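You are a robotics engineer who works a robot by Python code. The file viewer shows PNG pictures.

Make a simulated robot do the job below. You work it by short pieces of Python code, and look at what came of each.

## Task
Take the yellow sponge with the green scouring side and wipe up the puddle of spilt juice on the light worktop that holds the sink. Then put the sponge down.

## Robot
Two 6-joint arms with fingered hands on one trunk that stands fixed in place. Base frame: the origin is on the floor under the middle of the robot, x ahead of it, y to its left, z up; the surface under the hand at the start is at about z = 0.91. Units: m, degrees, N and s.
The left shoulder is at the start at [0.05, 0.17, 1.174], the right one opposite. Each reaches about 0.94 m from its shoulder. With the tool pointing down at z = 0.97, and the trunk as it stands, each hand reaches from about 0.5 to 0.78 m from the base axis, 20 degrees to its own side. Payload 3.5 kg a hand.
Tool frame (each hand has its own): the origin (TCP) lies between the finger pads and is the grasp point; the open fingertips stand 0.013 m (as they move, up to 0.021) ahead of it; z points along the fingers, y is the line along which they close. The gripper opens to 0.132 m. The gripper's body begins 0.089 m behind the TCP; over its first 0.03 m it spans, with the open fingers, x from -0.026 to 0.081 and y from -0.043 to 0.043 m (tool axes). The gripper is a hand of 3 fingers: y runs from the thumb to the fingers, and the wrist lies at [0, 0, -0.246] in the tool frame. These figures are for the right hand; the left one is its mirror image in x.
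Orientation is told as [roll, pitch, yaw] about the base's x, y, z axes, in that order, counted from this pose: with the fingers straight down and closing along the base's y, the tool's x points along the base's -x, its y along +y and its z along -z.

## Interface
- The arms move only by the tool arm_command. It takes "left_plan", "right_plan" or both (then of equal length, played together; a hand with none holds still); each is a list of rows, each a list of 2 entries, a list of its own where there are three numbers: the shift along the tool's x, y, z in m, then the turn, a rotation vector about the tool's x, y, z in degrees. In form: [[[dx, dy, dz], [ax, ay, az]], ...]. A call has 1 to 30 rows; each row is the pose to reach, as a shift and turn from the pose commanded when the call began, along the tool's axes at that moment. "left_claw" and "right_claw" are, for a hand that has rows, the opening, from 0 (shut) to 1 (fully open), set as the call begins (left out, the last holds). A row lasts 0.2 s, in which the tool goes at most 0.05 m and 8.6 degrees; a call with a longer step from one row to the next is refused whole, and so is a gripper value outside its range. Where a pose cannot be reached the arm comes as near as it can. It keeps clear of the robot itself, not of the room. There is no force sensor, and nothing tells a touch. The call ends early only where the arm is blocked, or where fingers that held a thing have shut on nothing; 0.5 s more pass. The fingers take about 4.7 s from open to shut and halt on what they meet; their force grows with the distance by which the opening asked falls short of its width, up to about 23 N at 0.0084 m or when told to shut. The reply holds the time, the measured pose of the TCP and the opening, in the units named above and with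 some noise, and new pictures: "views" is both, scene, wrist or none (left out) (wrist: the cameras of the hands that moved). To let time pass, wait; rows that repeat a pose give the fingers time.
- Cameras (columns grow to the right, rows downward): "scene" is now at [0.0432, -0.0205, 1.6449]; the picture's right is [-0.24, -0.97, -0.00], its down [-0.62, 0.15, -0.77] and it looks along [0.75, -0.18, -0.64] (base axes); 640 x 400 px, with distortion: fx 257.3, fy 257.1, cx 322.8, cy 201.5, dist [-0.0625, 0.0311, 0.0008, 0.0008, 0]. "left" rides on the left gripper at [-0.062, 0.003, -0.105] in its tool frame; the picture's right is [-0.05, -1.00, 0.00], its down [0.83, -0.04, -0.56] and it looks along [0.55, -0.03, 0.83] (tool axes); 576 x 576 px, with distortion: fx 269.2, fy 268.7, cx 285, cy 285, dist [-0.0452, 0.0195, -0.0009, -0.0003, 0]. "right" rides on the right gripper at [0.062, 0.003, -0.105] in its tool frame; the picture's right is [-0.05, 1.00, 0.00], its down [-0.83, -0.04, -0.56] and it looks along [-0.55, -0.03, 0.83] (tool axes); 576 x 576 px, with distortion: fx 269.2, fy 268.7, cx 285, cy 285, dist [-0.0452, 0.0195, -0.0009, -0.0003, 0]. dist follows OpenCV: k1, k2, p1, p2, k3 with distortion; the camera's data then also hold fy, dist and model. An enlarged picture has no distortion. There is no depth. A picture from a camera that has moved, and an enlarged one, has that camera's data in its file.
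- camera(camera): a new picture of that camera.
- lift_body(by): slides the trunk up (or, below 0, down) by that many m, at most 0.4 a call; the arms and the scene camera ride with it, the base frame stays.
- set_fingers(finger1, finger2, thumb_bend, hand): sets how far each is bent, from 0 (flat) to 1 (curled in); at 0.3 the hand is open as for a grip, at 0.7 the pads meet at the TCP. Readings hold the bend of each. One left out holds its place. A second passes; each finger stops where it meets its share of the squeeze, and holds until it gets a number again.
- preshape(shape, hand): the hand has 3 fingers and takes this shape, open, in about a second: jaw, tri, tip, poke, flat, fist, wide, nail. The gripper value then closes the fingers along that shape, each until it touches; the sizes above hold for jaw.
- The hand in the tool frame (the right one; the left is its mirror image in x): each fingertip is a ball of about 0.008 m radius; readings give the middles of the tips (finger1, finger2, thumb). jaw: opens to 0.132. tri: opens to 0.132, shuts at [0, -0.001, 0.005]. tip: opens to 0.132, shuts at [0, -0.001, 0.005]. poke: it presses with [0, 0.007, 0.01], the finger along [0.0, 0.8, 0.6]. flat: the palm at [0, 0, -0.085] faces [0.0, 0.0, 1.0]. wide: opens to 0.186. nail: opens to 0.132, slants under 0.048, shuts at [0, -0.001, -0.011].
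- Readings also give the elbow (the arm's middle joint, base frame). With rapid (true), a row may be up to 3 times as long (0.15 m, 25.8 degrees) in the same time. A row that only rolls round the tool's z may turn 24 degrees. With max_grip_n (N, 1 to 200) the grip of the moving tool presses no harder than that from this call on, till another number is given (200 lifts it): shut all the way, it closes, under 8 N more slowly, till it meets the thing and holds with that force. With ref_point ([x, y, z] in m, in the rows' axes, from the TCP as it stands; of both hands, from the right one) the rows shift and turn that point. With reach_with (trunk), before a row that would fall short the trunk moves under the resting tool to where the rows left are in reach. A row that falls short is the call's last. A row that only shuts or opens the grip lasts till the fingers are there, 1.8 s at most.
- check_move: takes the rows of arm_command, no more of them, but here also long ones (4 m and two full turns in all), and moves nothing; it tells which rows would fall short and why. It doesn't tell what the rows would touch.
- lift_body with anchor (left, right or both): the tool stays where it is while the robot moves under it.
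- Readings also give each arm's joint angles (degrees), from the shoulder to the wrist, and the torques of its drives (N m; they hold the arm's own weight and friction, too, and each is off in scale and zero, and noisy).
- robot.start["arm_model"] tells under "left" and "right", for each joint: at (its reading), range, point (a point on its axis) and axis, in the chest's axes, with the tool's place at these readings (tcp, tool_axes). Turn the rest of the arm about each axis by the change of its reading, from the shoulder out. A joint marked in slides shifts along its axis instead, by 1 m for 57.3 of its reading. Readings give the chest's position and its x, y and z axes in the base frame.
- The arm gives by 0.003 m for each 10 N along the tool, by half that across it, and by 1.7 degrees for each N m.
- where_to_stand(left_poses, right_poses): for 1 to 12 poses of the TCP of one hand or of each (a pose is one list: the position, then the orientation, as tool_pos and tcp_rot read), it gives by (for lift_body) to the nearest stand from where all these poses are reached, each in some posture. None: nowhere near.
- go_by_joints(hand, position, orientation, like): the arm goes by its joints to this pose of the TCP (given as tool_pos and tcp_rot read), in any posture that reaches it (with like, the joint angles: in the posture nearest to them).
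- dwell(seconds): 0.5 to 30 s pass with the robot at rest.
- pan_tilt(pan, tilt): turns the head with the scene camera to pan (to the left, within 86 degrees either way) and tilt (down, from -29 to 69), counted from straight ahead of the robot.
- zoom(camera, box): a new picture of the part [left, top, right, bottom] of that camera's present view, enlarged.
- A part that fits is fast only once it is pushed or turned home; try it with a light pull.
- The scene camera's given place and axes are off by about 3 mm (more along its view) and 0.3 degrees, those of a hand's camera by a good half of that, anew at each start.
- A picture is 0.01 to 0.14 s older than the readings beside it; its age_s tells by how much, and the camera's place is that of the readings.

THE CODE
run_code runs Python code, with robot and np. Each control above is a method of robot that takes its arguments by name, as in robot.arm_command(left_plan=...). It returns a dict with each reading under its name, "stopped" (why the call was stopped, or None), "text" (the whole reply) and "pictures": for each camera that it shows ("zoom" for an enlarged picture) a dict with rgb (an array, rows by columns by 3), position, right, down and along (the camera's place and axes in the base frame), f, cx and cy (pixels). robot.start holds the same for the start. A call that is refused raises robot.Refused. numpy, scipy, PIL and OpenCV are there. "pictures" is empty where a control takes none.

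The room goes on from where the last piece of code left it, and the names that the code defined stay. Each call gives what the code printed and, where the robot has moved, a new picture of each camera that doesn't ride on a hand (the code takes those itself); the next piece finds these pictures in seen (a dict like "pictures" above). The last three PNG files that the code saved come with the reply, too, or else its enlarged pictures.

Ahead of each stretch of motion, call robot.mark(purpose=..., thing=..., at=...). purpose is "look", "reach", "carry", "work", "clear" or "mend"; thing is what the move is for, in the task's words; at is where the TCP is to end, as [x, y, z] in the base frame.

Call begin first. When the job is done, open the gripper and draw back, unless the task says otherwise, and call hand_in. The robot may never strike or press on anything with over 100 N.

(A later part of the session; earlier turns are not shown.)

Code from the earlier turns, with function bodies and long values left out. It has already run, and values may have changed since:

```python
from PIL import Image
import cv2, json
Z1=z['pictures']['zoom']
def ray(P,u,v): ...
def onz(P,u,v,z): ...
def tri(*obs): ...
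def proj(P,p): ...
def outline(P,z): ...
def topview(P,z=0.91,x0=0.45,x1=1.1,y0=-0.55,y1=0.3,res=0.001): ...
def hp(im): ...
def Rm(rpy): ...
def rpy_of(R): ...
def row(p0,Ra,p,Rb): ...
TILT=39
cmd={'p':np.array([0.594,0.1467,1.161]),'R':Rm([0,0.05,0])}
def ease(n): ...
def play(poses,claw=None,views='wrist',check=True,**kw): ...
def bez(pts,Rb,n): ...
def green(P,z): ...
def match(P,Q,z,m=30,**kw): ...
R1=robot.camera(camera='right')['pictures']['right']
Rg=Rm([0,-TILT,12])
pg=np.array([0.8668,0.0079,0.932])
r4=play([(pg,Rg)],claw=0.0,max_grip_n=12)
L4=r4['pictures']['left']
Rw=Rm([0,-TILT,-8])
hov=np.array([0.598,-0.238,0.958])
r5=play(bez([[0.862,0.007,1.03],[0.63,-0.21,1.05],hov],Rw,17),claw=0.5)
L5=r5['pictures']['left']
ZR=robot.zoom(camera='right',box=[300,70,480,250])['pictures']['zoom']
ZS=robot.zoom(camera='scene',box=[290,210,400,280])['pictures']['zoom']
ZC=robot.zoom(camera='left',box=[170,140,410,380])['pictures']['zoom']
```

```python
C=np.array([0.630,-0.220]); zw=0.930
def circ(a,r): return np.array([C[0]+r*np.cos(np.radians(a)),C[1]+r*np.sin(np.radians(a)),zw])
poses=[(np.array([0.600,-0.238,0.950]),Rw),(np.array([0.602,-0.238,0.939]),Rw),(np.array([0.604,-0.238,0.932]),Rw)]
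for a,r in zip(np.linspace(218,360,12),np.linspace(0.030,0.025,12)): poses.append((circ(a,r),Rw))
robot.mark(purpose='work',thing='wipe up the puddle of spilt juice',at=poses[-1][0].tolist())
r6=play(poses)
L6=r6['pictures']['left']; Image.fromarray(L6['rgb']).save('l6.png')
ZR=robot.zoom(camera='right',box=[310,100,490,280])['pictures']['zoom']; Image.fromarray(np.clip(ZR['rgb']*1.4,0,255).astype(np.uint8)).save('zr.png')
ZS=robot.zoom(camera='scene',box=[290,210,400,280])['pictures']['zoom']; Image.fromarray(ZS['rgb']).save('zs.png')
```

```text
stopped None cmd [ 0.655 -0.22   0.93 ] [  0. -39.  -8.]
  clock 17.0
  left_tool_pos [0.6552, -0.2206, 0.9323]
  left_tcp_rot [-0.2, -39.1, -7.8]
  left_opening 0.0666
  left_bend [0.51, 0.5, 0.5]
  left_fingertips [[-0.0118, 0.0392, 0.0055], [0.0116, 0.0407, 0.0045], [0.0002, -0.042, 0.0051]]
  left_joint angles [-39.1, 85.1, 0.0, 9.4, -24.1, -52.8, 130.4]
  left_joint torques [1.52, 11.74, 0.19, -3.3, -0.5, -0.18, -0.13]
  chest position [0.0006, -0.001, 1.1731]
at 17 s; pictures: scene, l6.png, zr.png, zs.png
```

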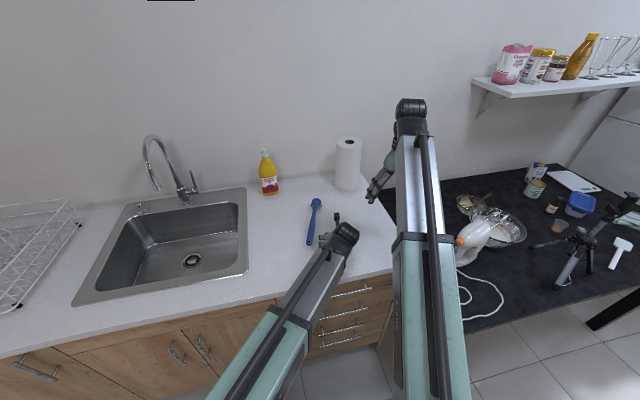

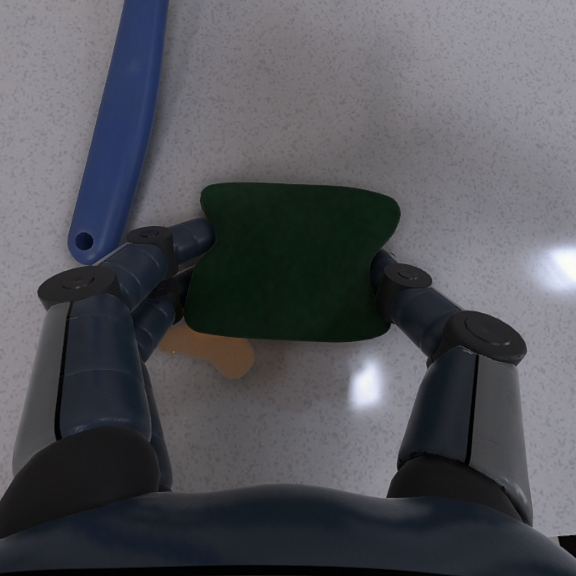

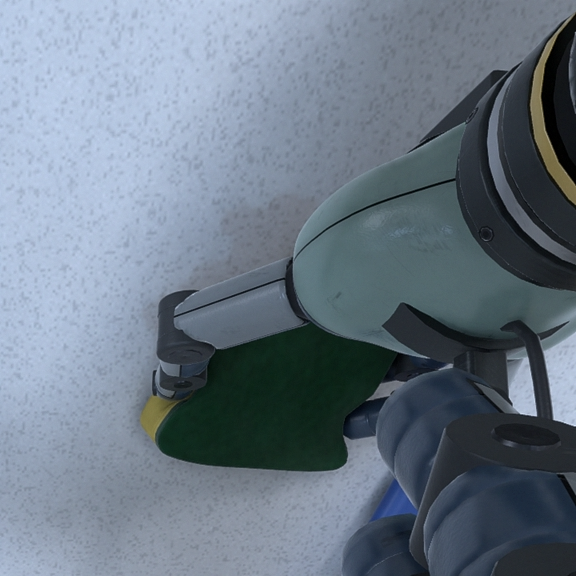

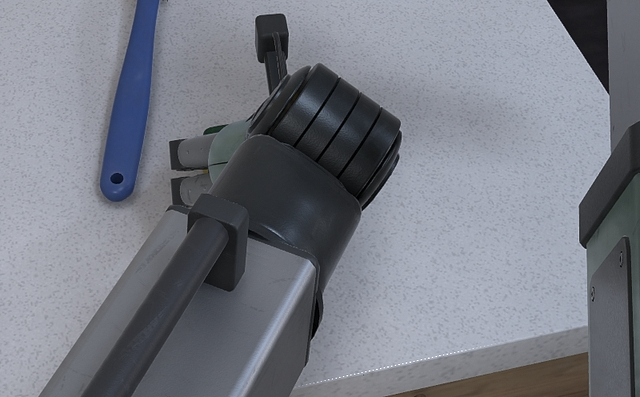

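```python
print(onz(L6,236,378,.91),onz(L6,160,345,.91))
A=np.linspace(0,450,29)[1:]
Rr=np.interp(A,[0,45,100,160,220,300,360,400,450],[0.025,0.025,0.031,0.033,0.030,0.026,0.024,0.024,0.028])
poses=[(circ(a,r),Rw) for a,r in zip(A,Rr)]
robot.mark(purpose='work',thing='wipe up the puddle of spilt juice',at=poses[-1][0].tolist())
r7=play(poses)
L7=r7['pictures']['left']; Image.fromarray(np.clip(L7['rgb']*1.4,0,255).astype(np.uint8)).save('l7.png')
ZR=robot.zoom(camera='right',box=[310,100,490,280])['pictures']['zoom']; Image.fromarray(np.clip(ZR['rgb']*1.4,0,255).astype(np.uint8)).save('zr.png')
```

```text
[ 0.6061 -0.1921  0.91  ] [ 0.6266 -0.1545  0.91  ]
stopped None cmd [ 0.63  -0.192  0.93 ] [  0. -39.  -8.]
  clock 23.2
  left_tool_pos [0.6299, -0.1914, 0.9315]
  left_tcp_rot [-0.1, -39.2, -7.7]
  left_opening 0.0658
  left_bend [0.51, 0.5, 0.5]
  left_fingertips [[-0.0118, 0.0392, 0.0055], [0.0113, 0.0399, 0.0063], [0.0002, -0.042, 0.0051]]
  left_joint angles [-38.5, 84.7, 0.0, 7.3, -24.0, -52.2, 129.9]
  left_joint torques [-0.56, 10.89, 0.12, -4.27, -0.09, -0.37, -0.04]
  chest position [0.0007, -0.0009, 1.1731]
at 23 s; pictures: scene, l7.png, zr.png
```

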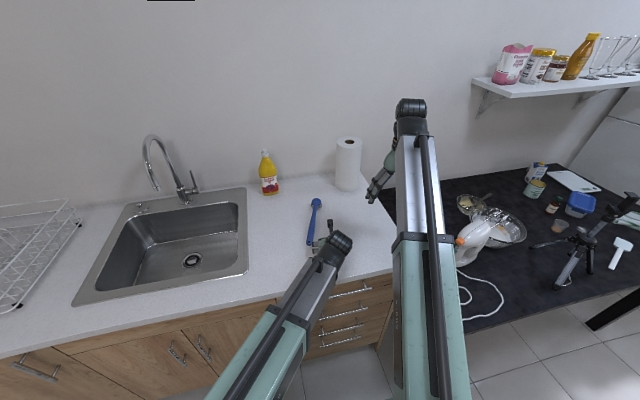

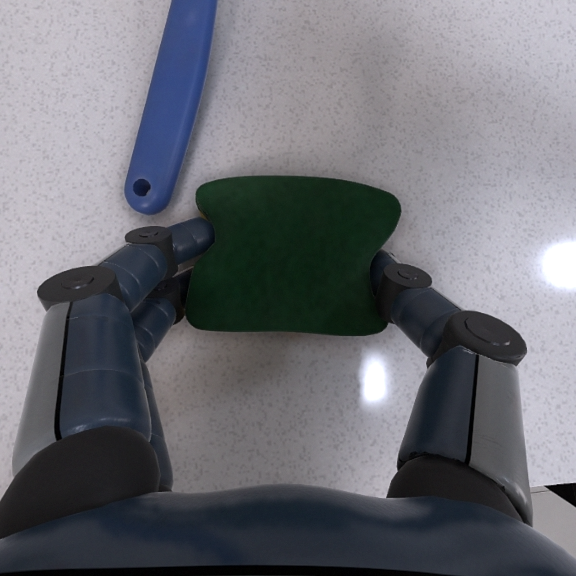

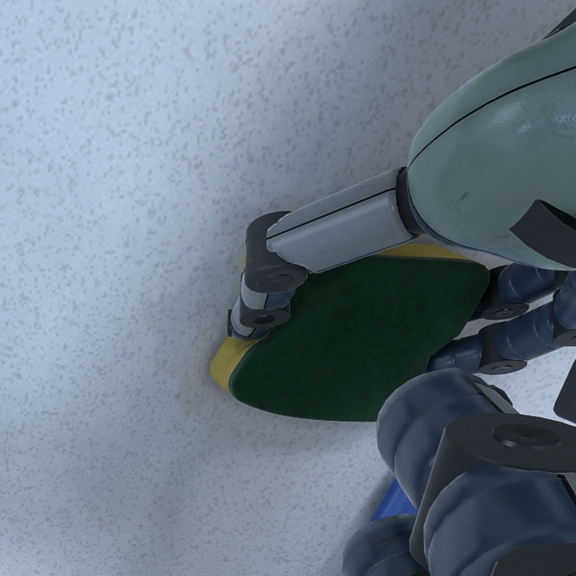

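```python
def tint(im,sig=2):
    f=cv2.GaussianBlur(im.astype(np.float32),(0,0),sig)+1
    t=np.log(f[...,0]/f[...,2]); t-=np.median(t)
    return np.repeat(np.clip(128+t*900,0,255).astype(np.uint8)[...,None],3,2)
ZC=robot.zoom(camera='left',box=[90,150,410,470])['pictures']['zoom']
Image.fromarray(np.hstack([np.clip(ZC['rgb']*1.7,0,255).astype(np.uint8),tint(ZC['rgb'])])).save('zc.png')
ZS=robot.zoom(camera='scene',box=[275,215,385,285])['pictures']['zoom']; Image.fromarray(np.hstack([ZS['rgb'],tint(ZS['rgb'])])).save('zs.png')
```

```text
at 23 s; pictures: zc.png, zs.png
```

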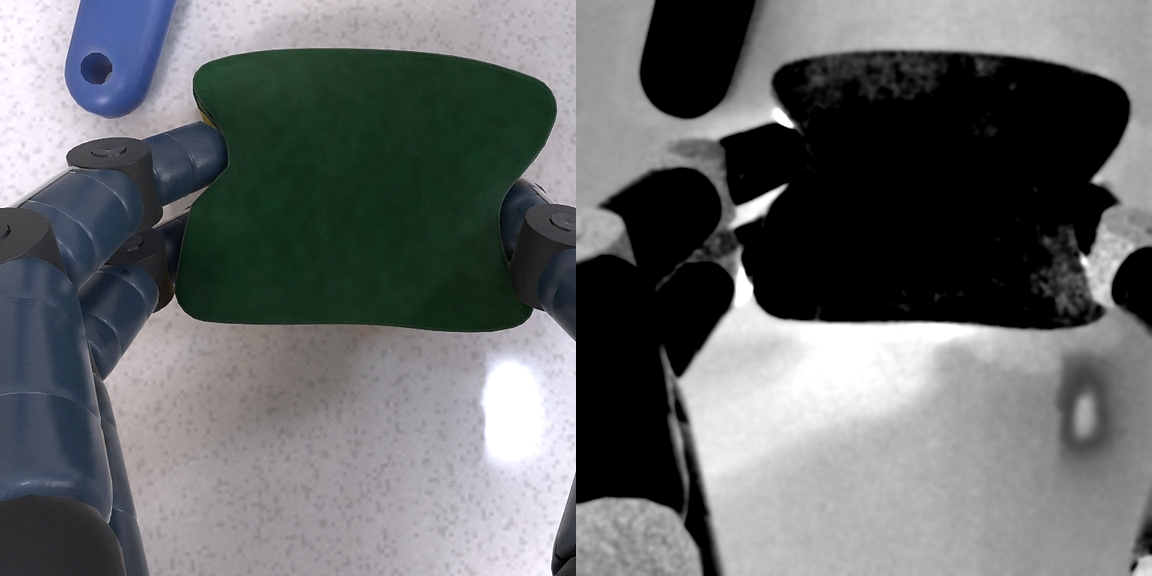

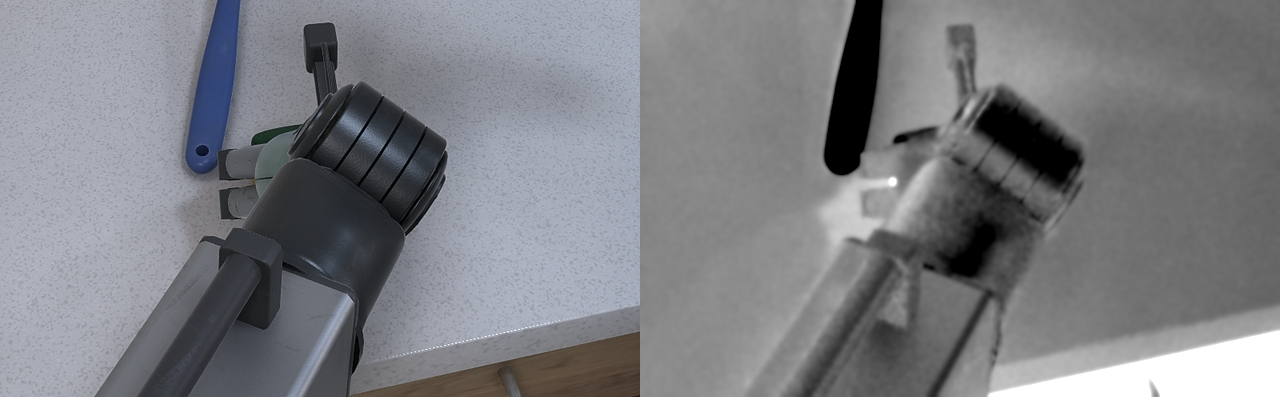

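```python
from scipy.interpolate import CubicSpline
W=np.array([cmd['p'][:2],[0.614,-0.178],[0.599,-0.182],[0.591,-0.202],[0.591,-0.224],[0.602,-0.246],[0.626,-0.254],[0.650,-0.244],[0.657,-0.222],[0.646,-0.203],[0.624,-0.197],[0.610,-0.212],[0.622,-0.226]])
d=np.r_[0,np.cumsum(np.linalg.norm(np.diff(W,axis=0),axis=1))]; cs=CubicSpline(d,W)
poses=[(np.r_[cs(t),zw],Rw) for t in np.linspace(0,d[-1],23)[1:]]
robot.mark(purpose='work',thing='wipe up the puddle of spilt juice',at=poses[-1][0].tolist())
r8=play(poses)
L8=r8['pictures']['left']; Image.fromarray(np.hstack([np.clip(L8['rgb']*1.4,0,255).astype(np.uint8),tint(L8['rgb'])])).save('l8.png')
ZR=robot.zoom(camera='right',box=[310,100,490,280])['pictures']['zoom']; Image.fromarray(np.hstack([np.clip(ZR['rgb']*1.4,0,255).astype(np.uint8),tint(ZR['rgb'])])).save('zr.png')
ZS=robot.zoom(camera='scene',box=[275,215,385,285])['pictures']['zoom']; Image.fromarray(np.hstack([ZS['rgb'],tint(ZS['rgb'])])).save('zs.png')
```

```text
stopped None cmd [ 0.622 -0.226  0.93 ] [  0. -39.  -8.]
  clock 28.0
  left_tool_pos [0.6209, -0.2257, 0.9329]
  left_tcp_rot [0.1, -39.1, -7.9]
  left_opening 0.0661
  left_bend [0.51, 0.5, 0.5]
  left_fingertips [[-0.0118, 0.0392, 0.0055], [0.0122, 0.0413, 0.0048], [0.0002, -0.042, 0.0051]]
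  left_joint angles [-41.9, 84.9, 0.0, 8.2, -25.9, -53.9, 133.6]
  left_joint torques [-0.27, 12.2, 0.17, -0.59, -0.11, 0.52, -0.1]
  chest position [0.0005, -0.0008, 1.1731]
at 28 s; pictures: scene, l8.png, zr.png, zs.png
```

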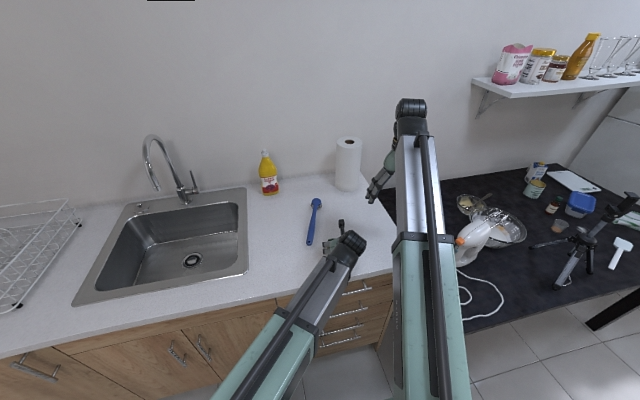

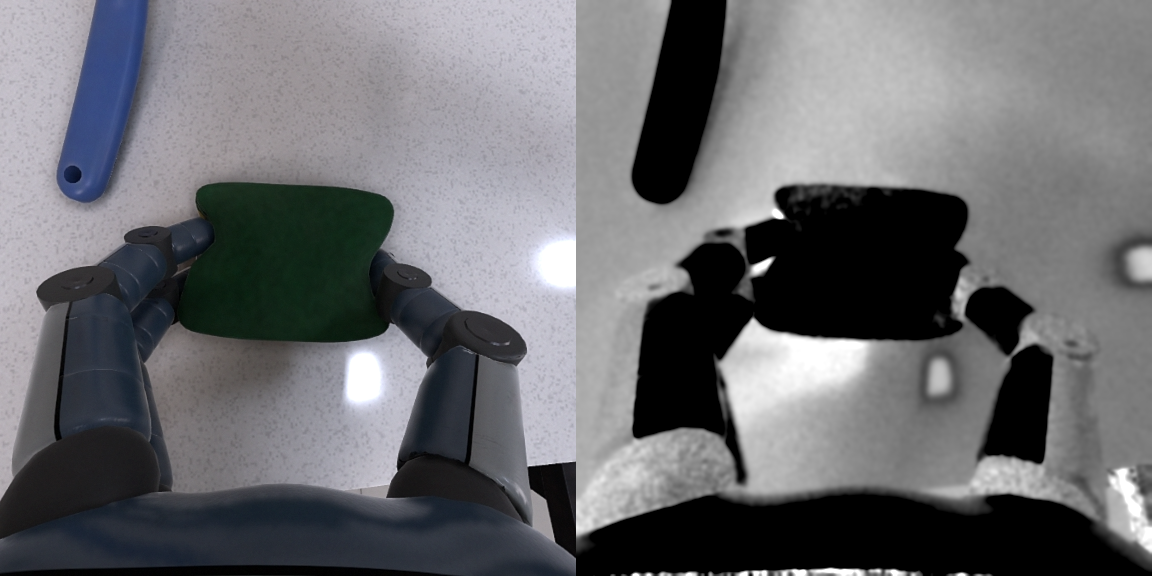

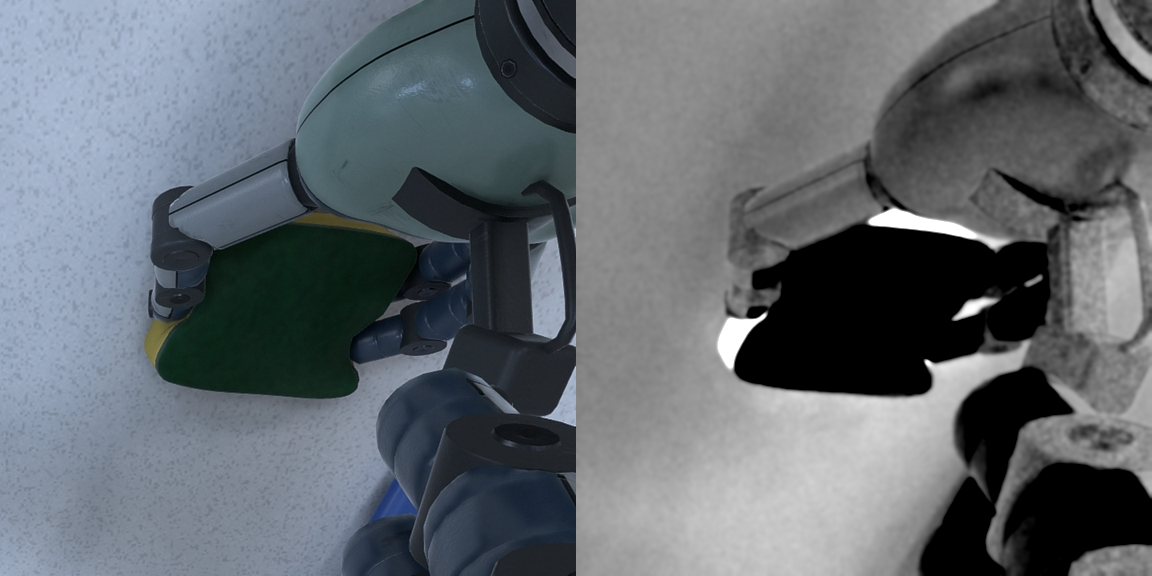

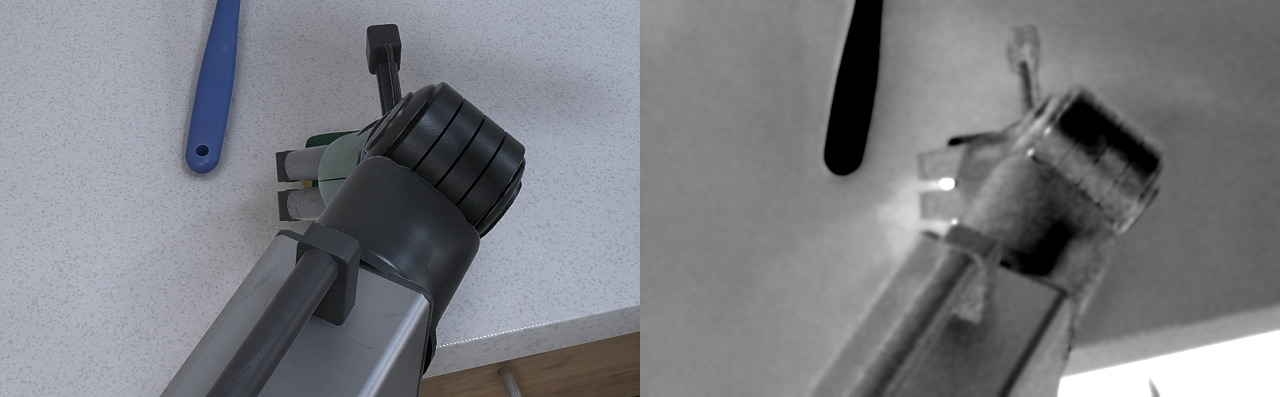

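```python
pp=np.array([0.866,0.008,0.933])
robot.mark(purpose='carry',thing='put the sponge down',at=pp.tolist())
r9=play(bez([[0.622,-0.226,1.04],[0.83,-0.005,1.05],[0.864,0.008,0.950]],Rg,16))
L9=r9['pictures']['left']; Image.fromarray(np.clip(L9['rgb']*1.4,0,255).astype(np.uint8)).save('l9.png')
ZR=robot.zoom(camera='right',box=[310,100,490,280])['pictures']['zoom']; Image.fromarray(np.hstack([np.clip(ZR['rgb']*1.4,0,255).astype(np.uint8),tint(ZR['rgb'])])).save('zr.png')
ZS=robot.zoom(camera='scene',box=[275,215,385,285])['pictures']['zoom']; Image.fromarray(np.hstack([ZS['rgb'],tint(ZS['rgb'])])).save('zs.png')
```

```text
stopped None cmd [0.864 0.008 0.95 ] [ -0. -39.  12.]
  clock 32.0
  left_tool_pos [0.8644, 0.0102, 0.9509]
  left_tcp_rot [0.0, -39.0, 12.1]
  left_opening 0.0648
  left_bend [0.52, 0.5, 0.51]
  left_fingertips [[-0.0117, 0.0377, 0.0056], [0.0122, 0.0413, 0.0048], [0.0, -0.0419, 0.0052]]
  left_joint angles [-16.2, 87.5, 0.0, 15.5, -21.6, -53.9, 125.8]
  left_joint torques [0.06, 17.24, 0.18, -1.64, -0.37, 0.42, -0.07]
  chest position [0.0011, -0.0007, 1.173]
at 32 s; pictures: scene, l9.png, zr.png, zs.png
```

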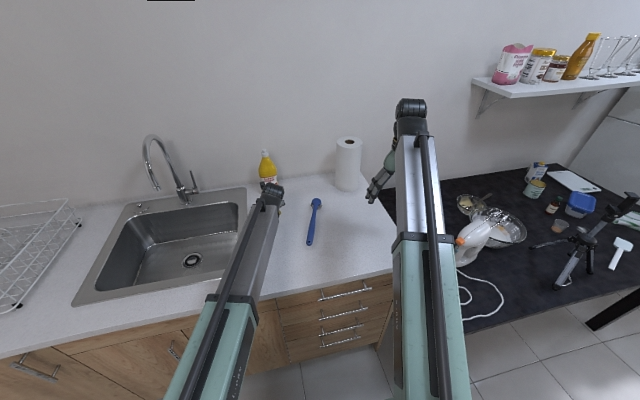

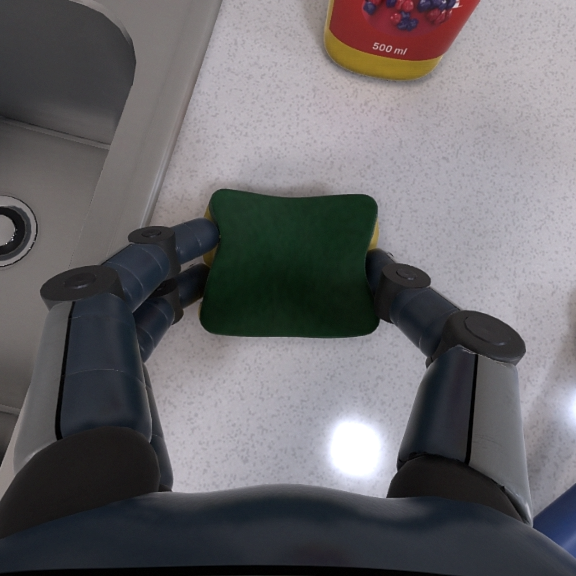

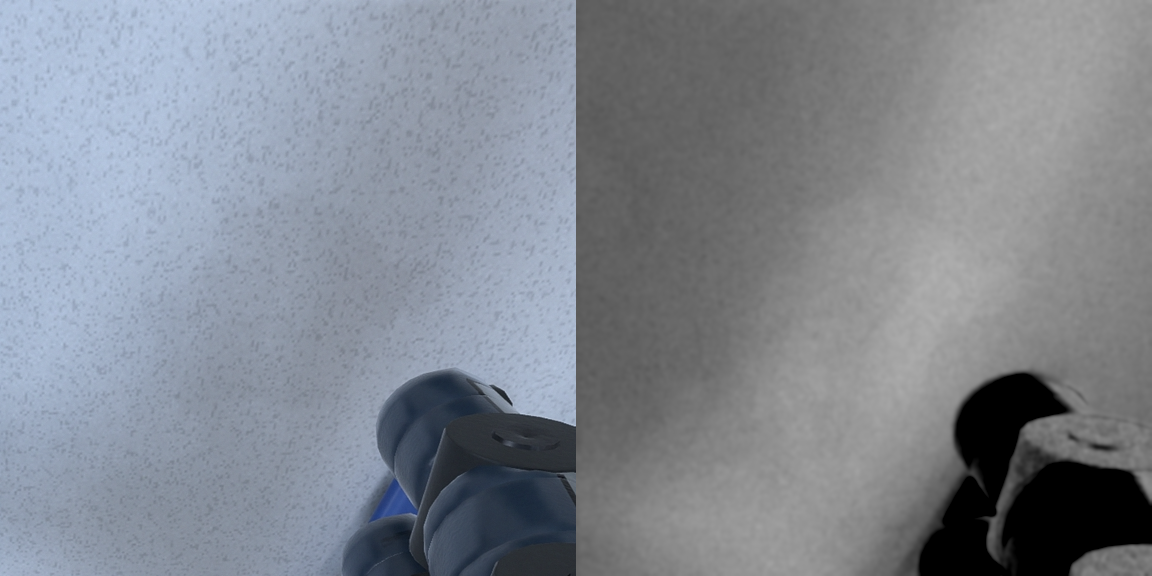

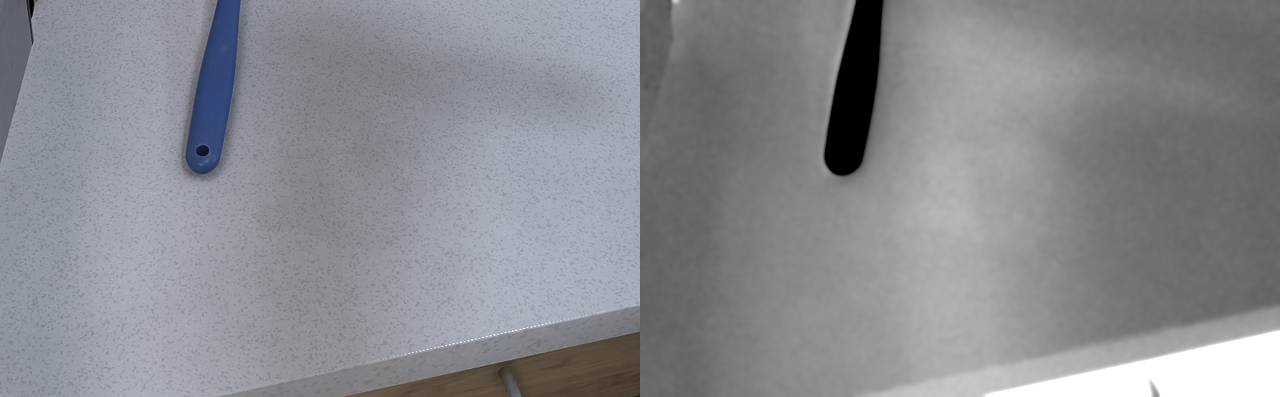

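```python
Rs=[robot.camera(camera='right')['pictures']['right'] for _ in range(6)]
Rn=np.mean([r['rgb'].astype(np.float32) for r in Rs],0)
a=cv2.GaussianBlur(R1['rgb'].astype(np.float32),(0,0),1.5)+1; b=cv2.GaussianBlur(Rn,(0,0),1.5)+1
lr=np.log(b/a)[90:290,300:500]; lr-=np.median(lr,axis=(0,1))
im1=np.clip(128+lr*1500,0,255).astype(np.uint8)
Zs=np.mean([robot.zoom(camera='scene',box=[290,220,380,276])['pictures']['zoom']['rgb'].astype(np.float32) for _ in range(6)],0)
g=cv2.GaussianBlur(Zs,(0,0),3)
m=np.median(g,axis=(0,1)); im2=np.clip(128+(g-m)*7,0,255).astype(np.uint8)
t=np.log(g[...,0]/g[...,2]); t-=np.median(t)
im3=np.repeat(np.clip(128+t*2000,0,255).astype(np.uint8)[...,None],3,2)
Image.fromarray(cv2.resize(im1,None,fx=3,fy=3)).save('d.png'); Image.fromarray(np.hstack([im2,im3])).save('e.png')
print('puddle before',a[195,397],'now',b[195,397])
for v in (165,180,195,210,225): print(v,np.round(np.log(b[v,340:450:8,0]/b[v,340:450:8,2]),3))
```

```text
puddle before [91.2689 74.4838 58.8411] now [109.4816 116.5621 128.2658]
165 [-0.211 -0.207 -0.206 -0.2   -0.191 -0.185 -0.173 -0.167 -0.157 -0.15
 -0.146 -0.142 -0.144 -0.143]
180 [-0.207 -0.207 -0.2   -0.195 -0.189 -0.181 -0.166 -0.161 -0.154 -0.148
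 -0.137 -0.135 -0.143 -0.148]
195 [-0.206 -0.204 -0.198 -0.187 -0.177 -0.172 -0.162 -0.159 -0.148 -0.142
 -0.135 -0.134 -0.14  -0.151]
210 [-0.203 -0.202 -0.196 -0.179 -0.17  -0.158 -0.156 -0.154 -0.146 -0.139
 -0.14  -0.149 -0.155 -0.165]
225 [-0.201 -0.19  -0.183 -0.171 -0.16  -0.156 -0.154 -0.154 -0.145 -0.144
 -0.151 -0.161 -0.401 -0.514]
at 32 s; pictures: d.png, e.png
```

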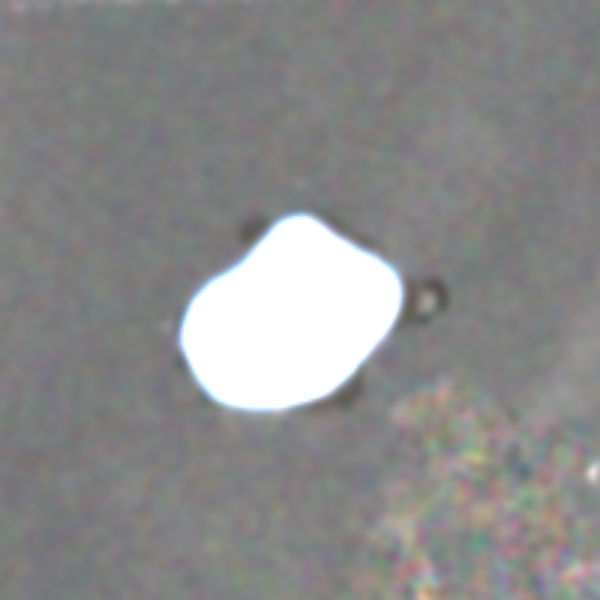

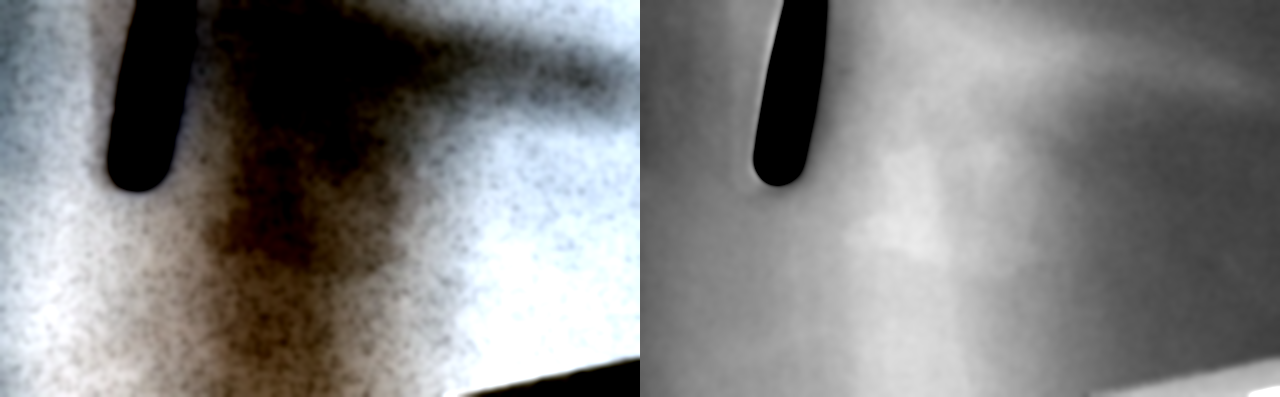

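```python
robot.mark(purpose='carry',thing='put the sponge down',at=pp.tolist())
r10=play(bez([pp],Rg,3),views='none')
robot.mark(purpose='clear',thing='let go of the sponge',at=pp.tolist())
r11=play([(pp,Rg)],claw=0.92)
L11=r11['pictures']['left']; Image.fromarray(np.clip(L11['rgb']*1.4,0,255).astype(np.uint8)).save('l11.png')
```

```text
stopped None cmd [0.866 0.008 0.933] [  0. -39.  12.]
  clock 33.1
  left_tool_pos [0.8665, 0.0089, 0.9353]
  left_tcp_rot [-0.1, -39.1, 12.2]
  left_opening 0.0655
  left_bend [0.51, 0.5, 0.5]
  left_fingertips [[-0.0117, 0.0377, 0.0056], [0.0122, 0.0413, 0.0048], [0.0001, -0.043, 0.0049]]
  left_joint angles [-16.3, 86.2, 0.0, 15.6, -22.0, -52.7, 126.5]
  left_joint torques [0.68, 14.9, 0.14, -1.27, -0.25, 0.29, -0.09]
  chest position [0.0008, -0.0007, 1.1731]
stopped None cmd [0.866 0.008 0.933] [  0. -39.  12.]
  clock 34.3
  left_tool_pos [0.8668, 0.0102, 0.9348]
  left_tcp_rot [0.0, -39.0, 12.1]
  left_opening 0.121
  left_bend [0.33, 0.33, 0.33]
  left_fingertips [[-0.0116, 0.069, 0.0047], [0.012, 0.0691, 0.0052], [-0.0002, -0.0702, 0.0041]]
  left_joint angles [-16.2, 86.1, 0.0, 15.7, -22.0, -52.7, 126.5]
  left_joint torques [0.14, 17.24, 0.18, -2.01, -0.4, 0.39, -0.08]
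  chest position [0.001, -0.0007, 1.173]
at 34 s; pictures: scene, l11.png
```

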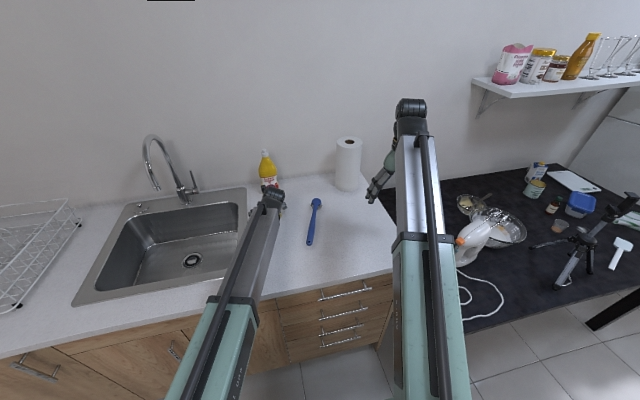

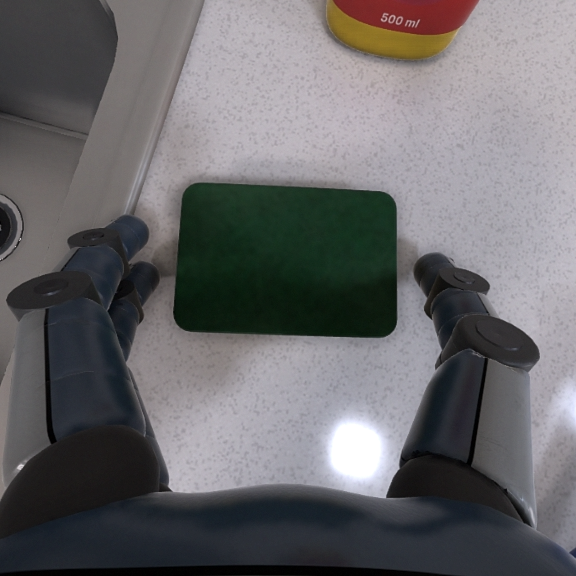

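```python
end=[0.74,0.12,1.09]
robot.mark(purpose='clear',thing='draw back from the sponge',at=end)
r12=play(bez([[0.83,0.003,1.04],end],Rm([0,-30,8]),10),claw=1.0)
Image.fromarray(r12['pictures']['left']['rgb']).save('l12.png')
ZF=robot.zoom(camera='scene',box=[230,170,390,280])['pictures']['zoom']; Image.fromarray(np.vstack([Z1['rgb'],ZF['rgb']])).save('zf.png')
```

```text
stopped None cmd [0.74 0.12 1.09] [  0. -30.   8.]
  clock 36.8
  left_tool_pos [0.7401, 0.1196, 1.0914]
  left_tcp_rot [-0.4, -30.1, 8.2]
  left_opening 0.1313
  left_bend [0.3, 0.3, 0.3]
  left_fingertips [[-0.012, 0.0744, 0.0055], [0.0121, 0.074, 0.0052], [-0.0001, -0.0752, 0.0041]]
  left_joint angles [-6.6, 103.0, 0.0, 9.5, -7.4, -73.7, 104.9]
  left_joint torques [0.41, 14.34, 0.24, 5.2, -0.22, 0.29, -0.1]
  chest position [0.0009, -0.0005, 1.173]
at 37 s; pictures: scene, l12.png, zf.png
```

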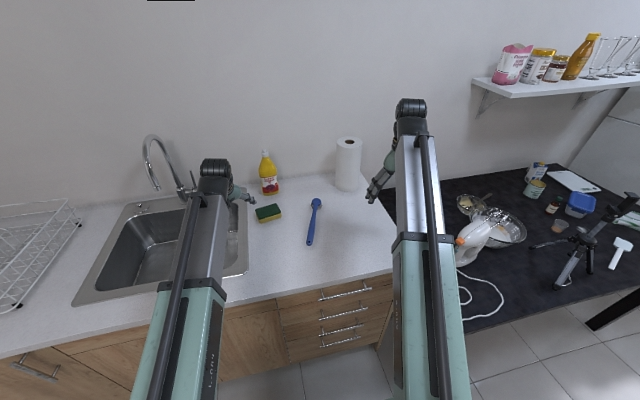

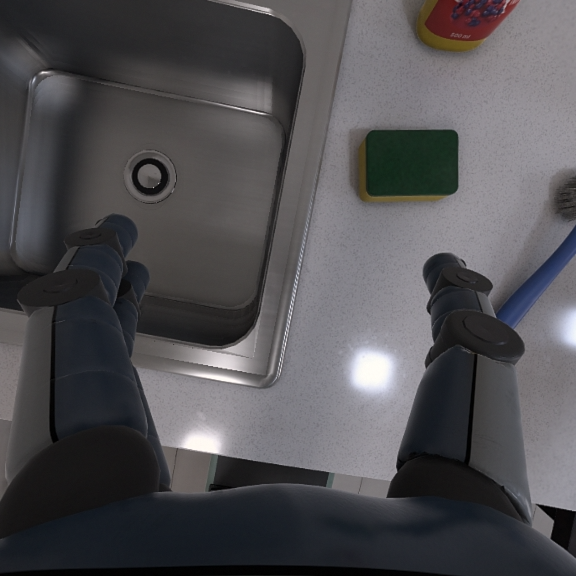

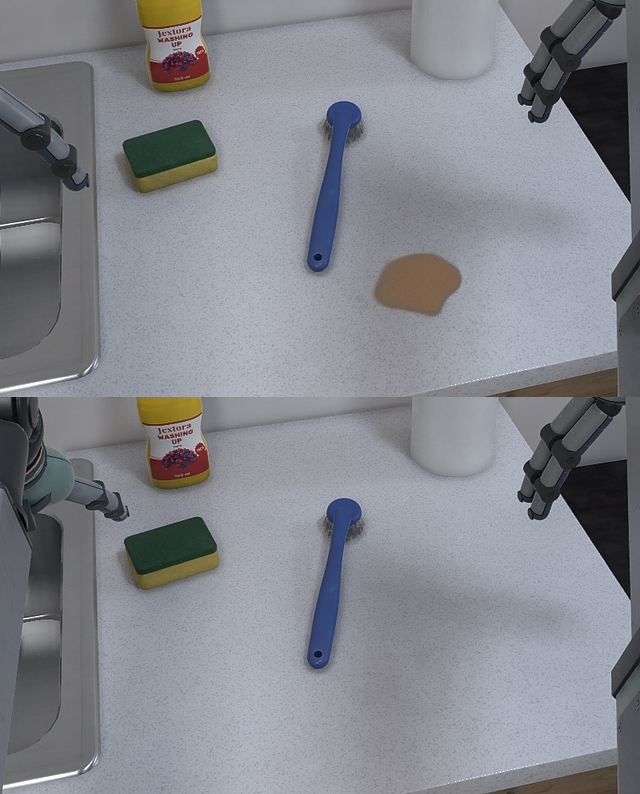

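Request:
hand_in()

```text
Handed in.
```

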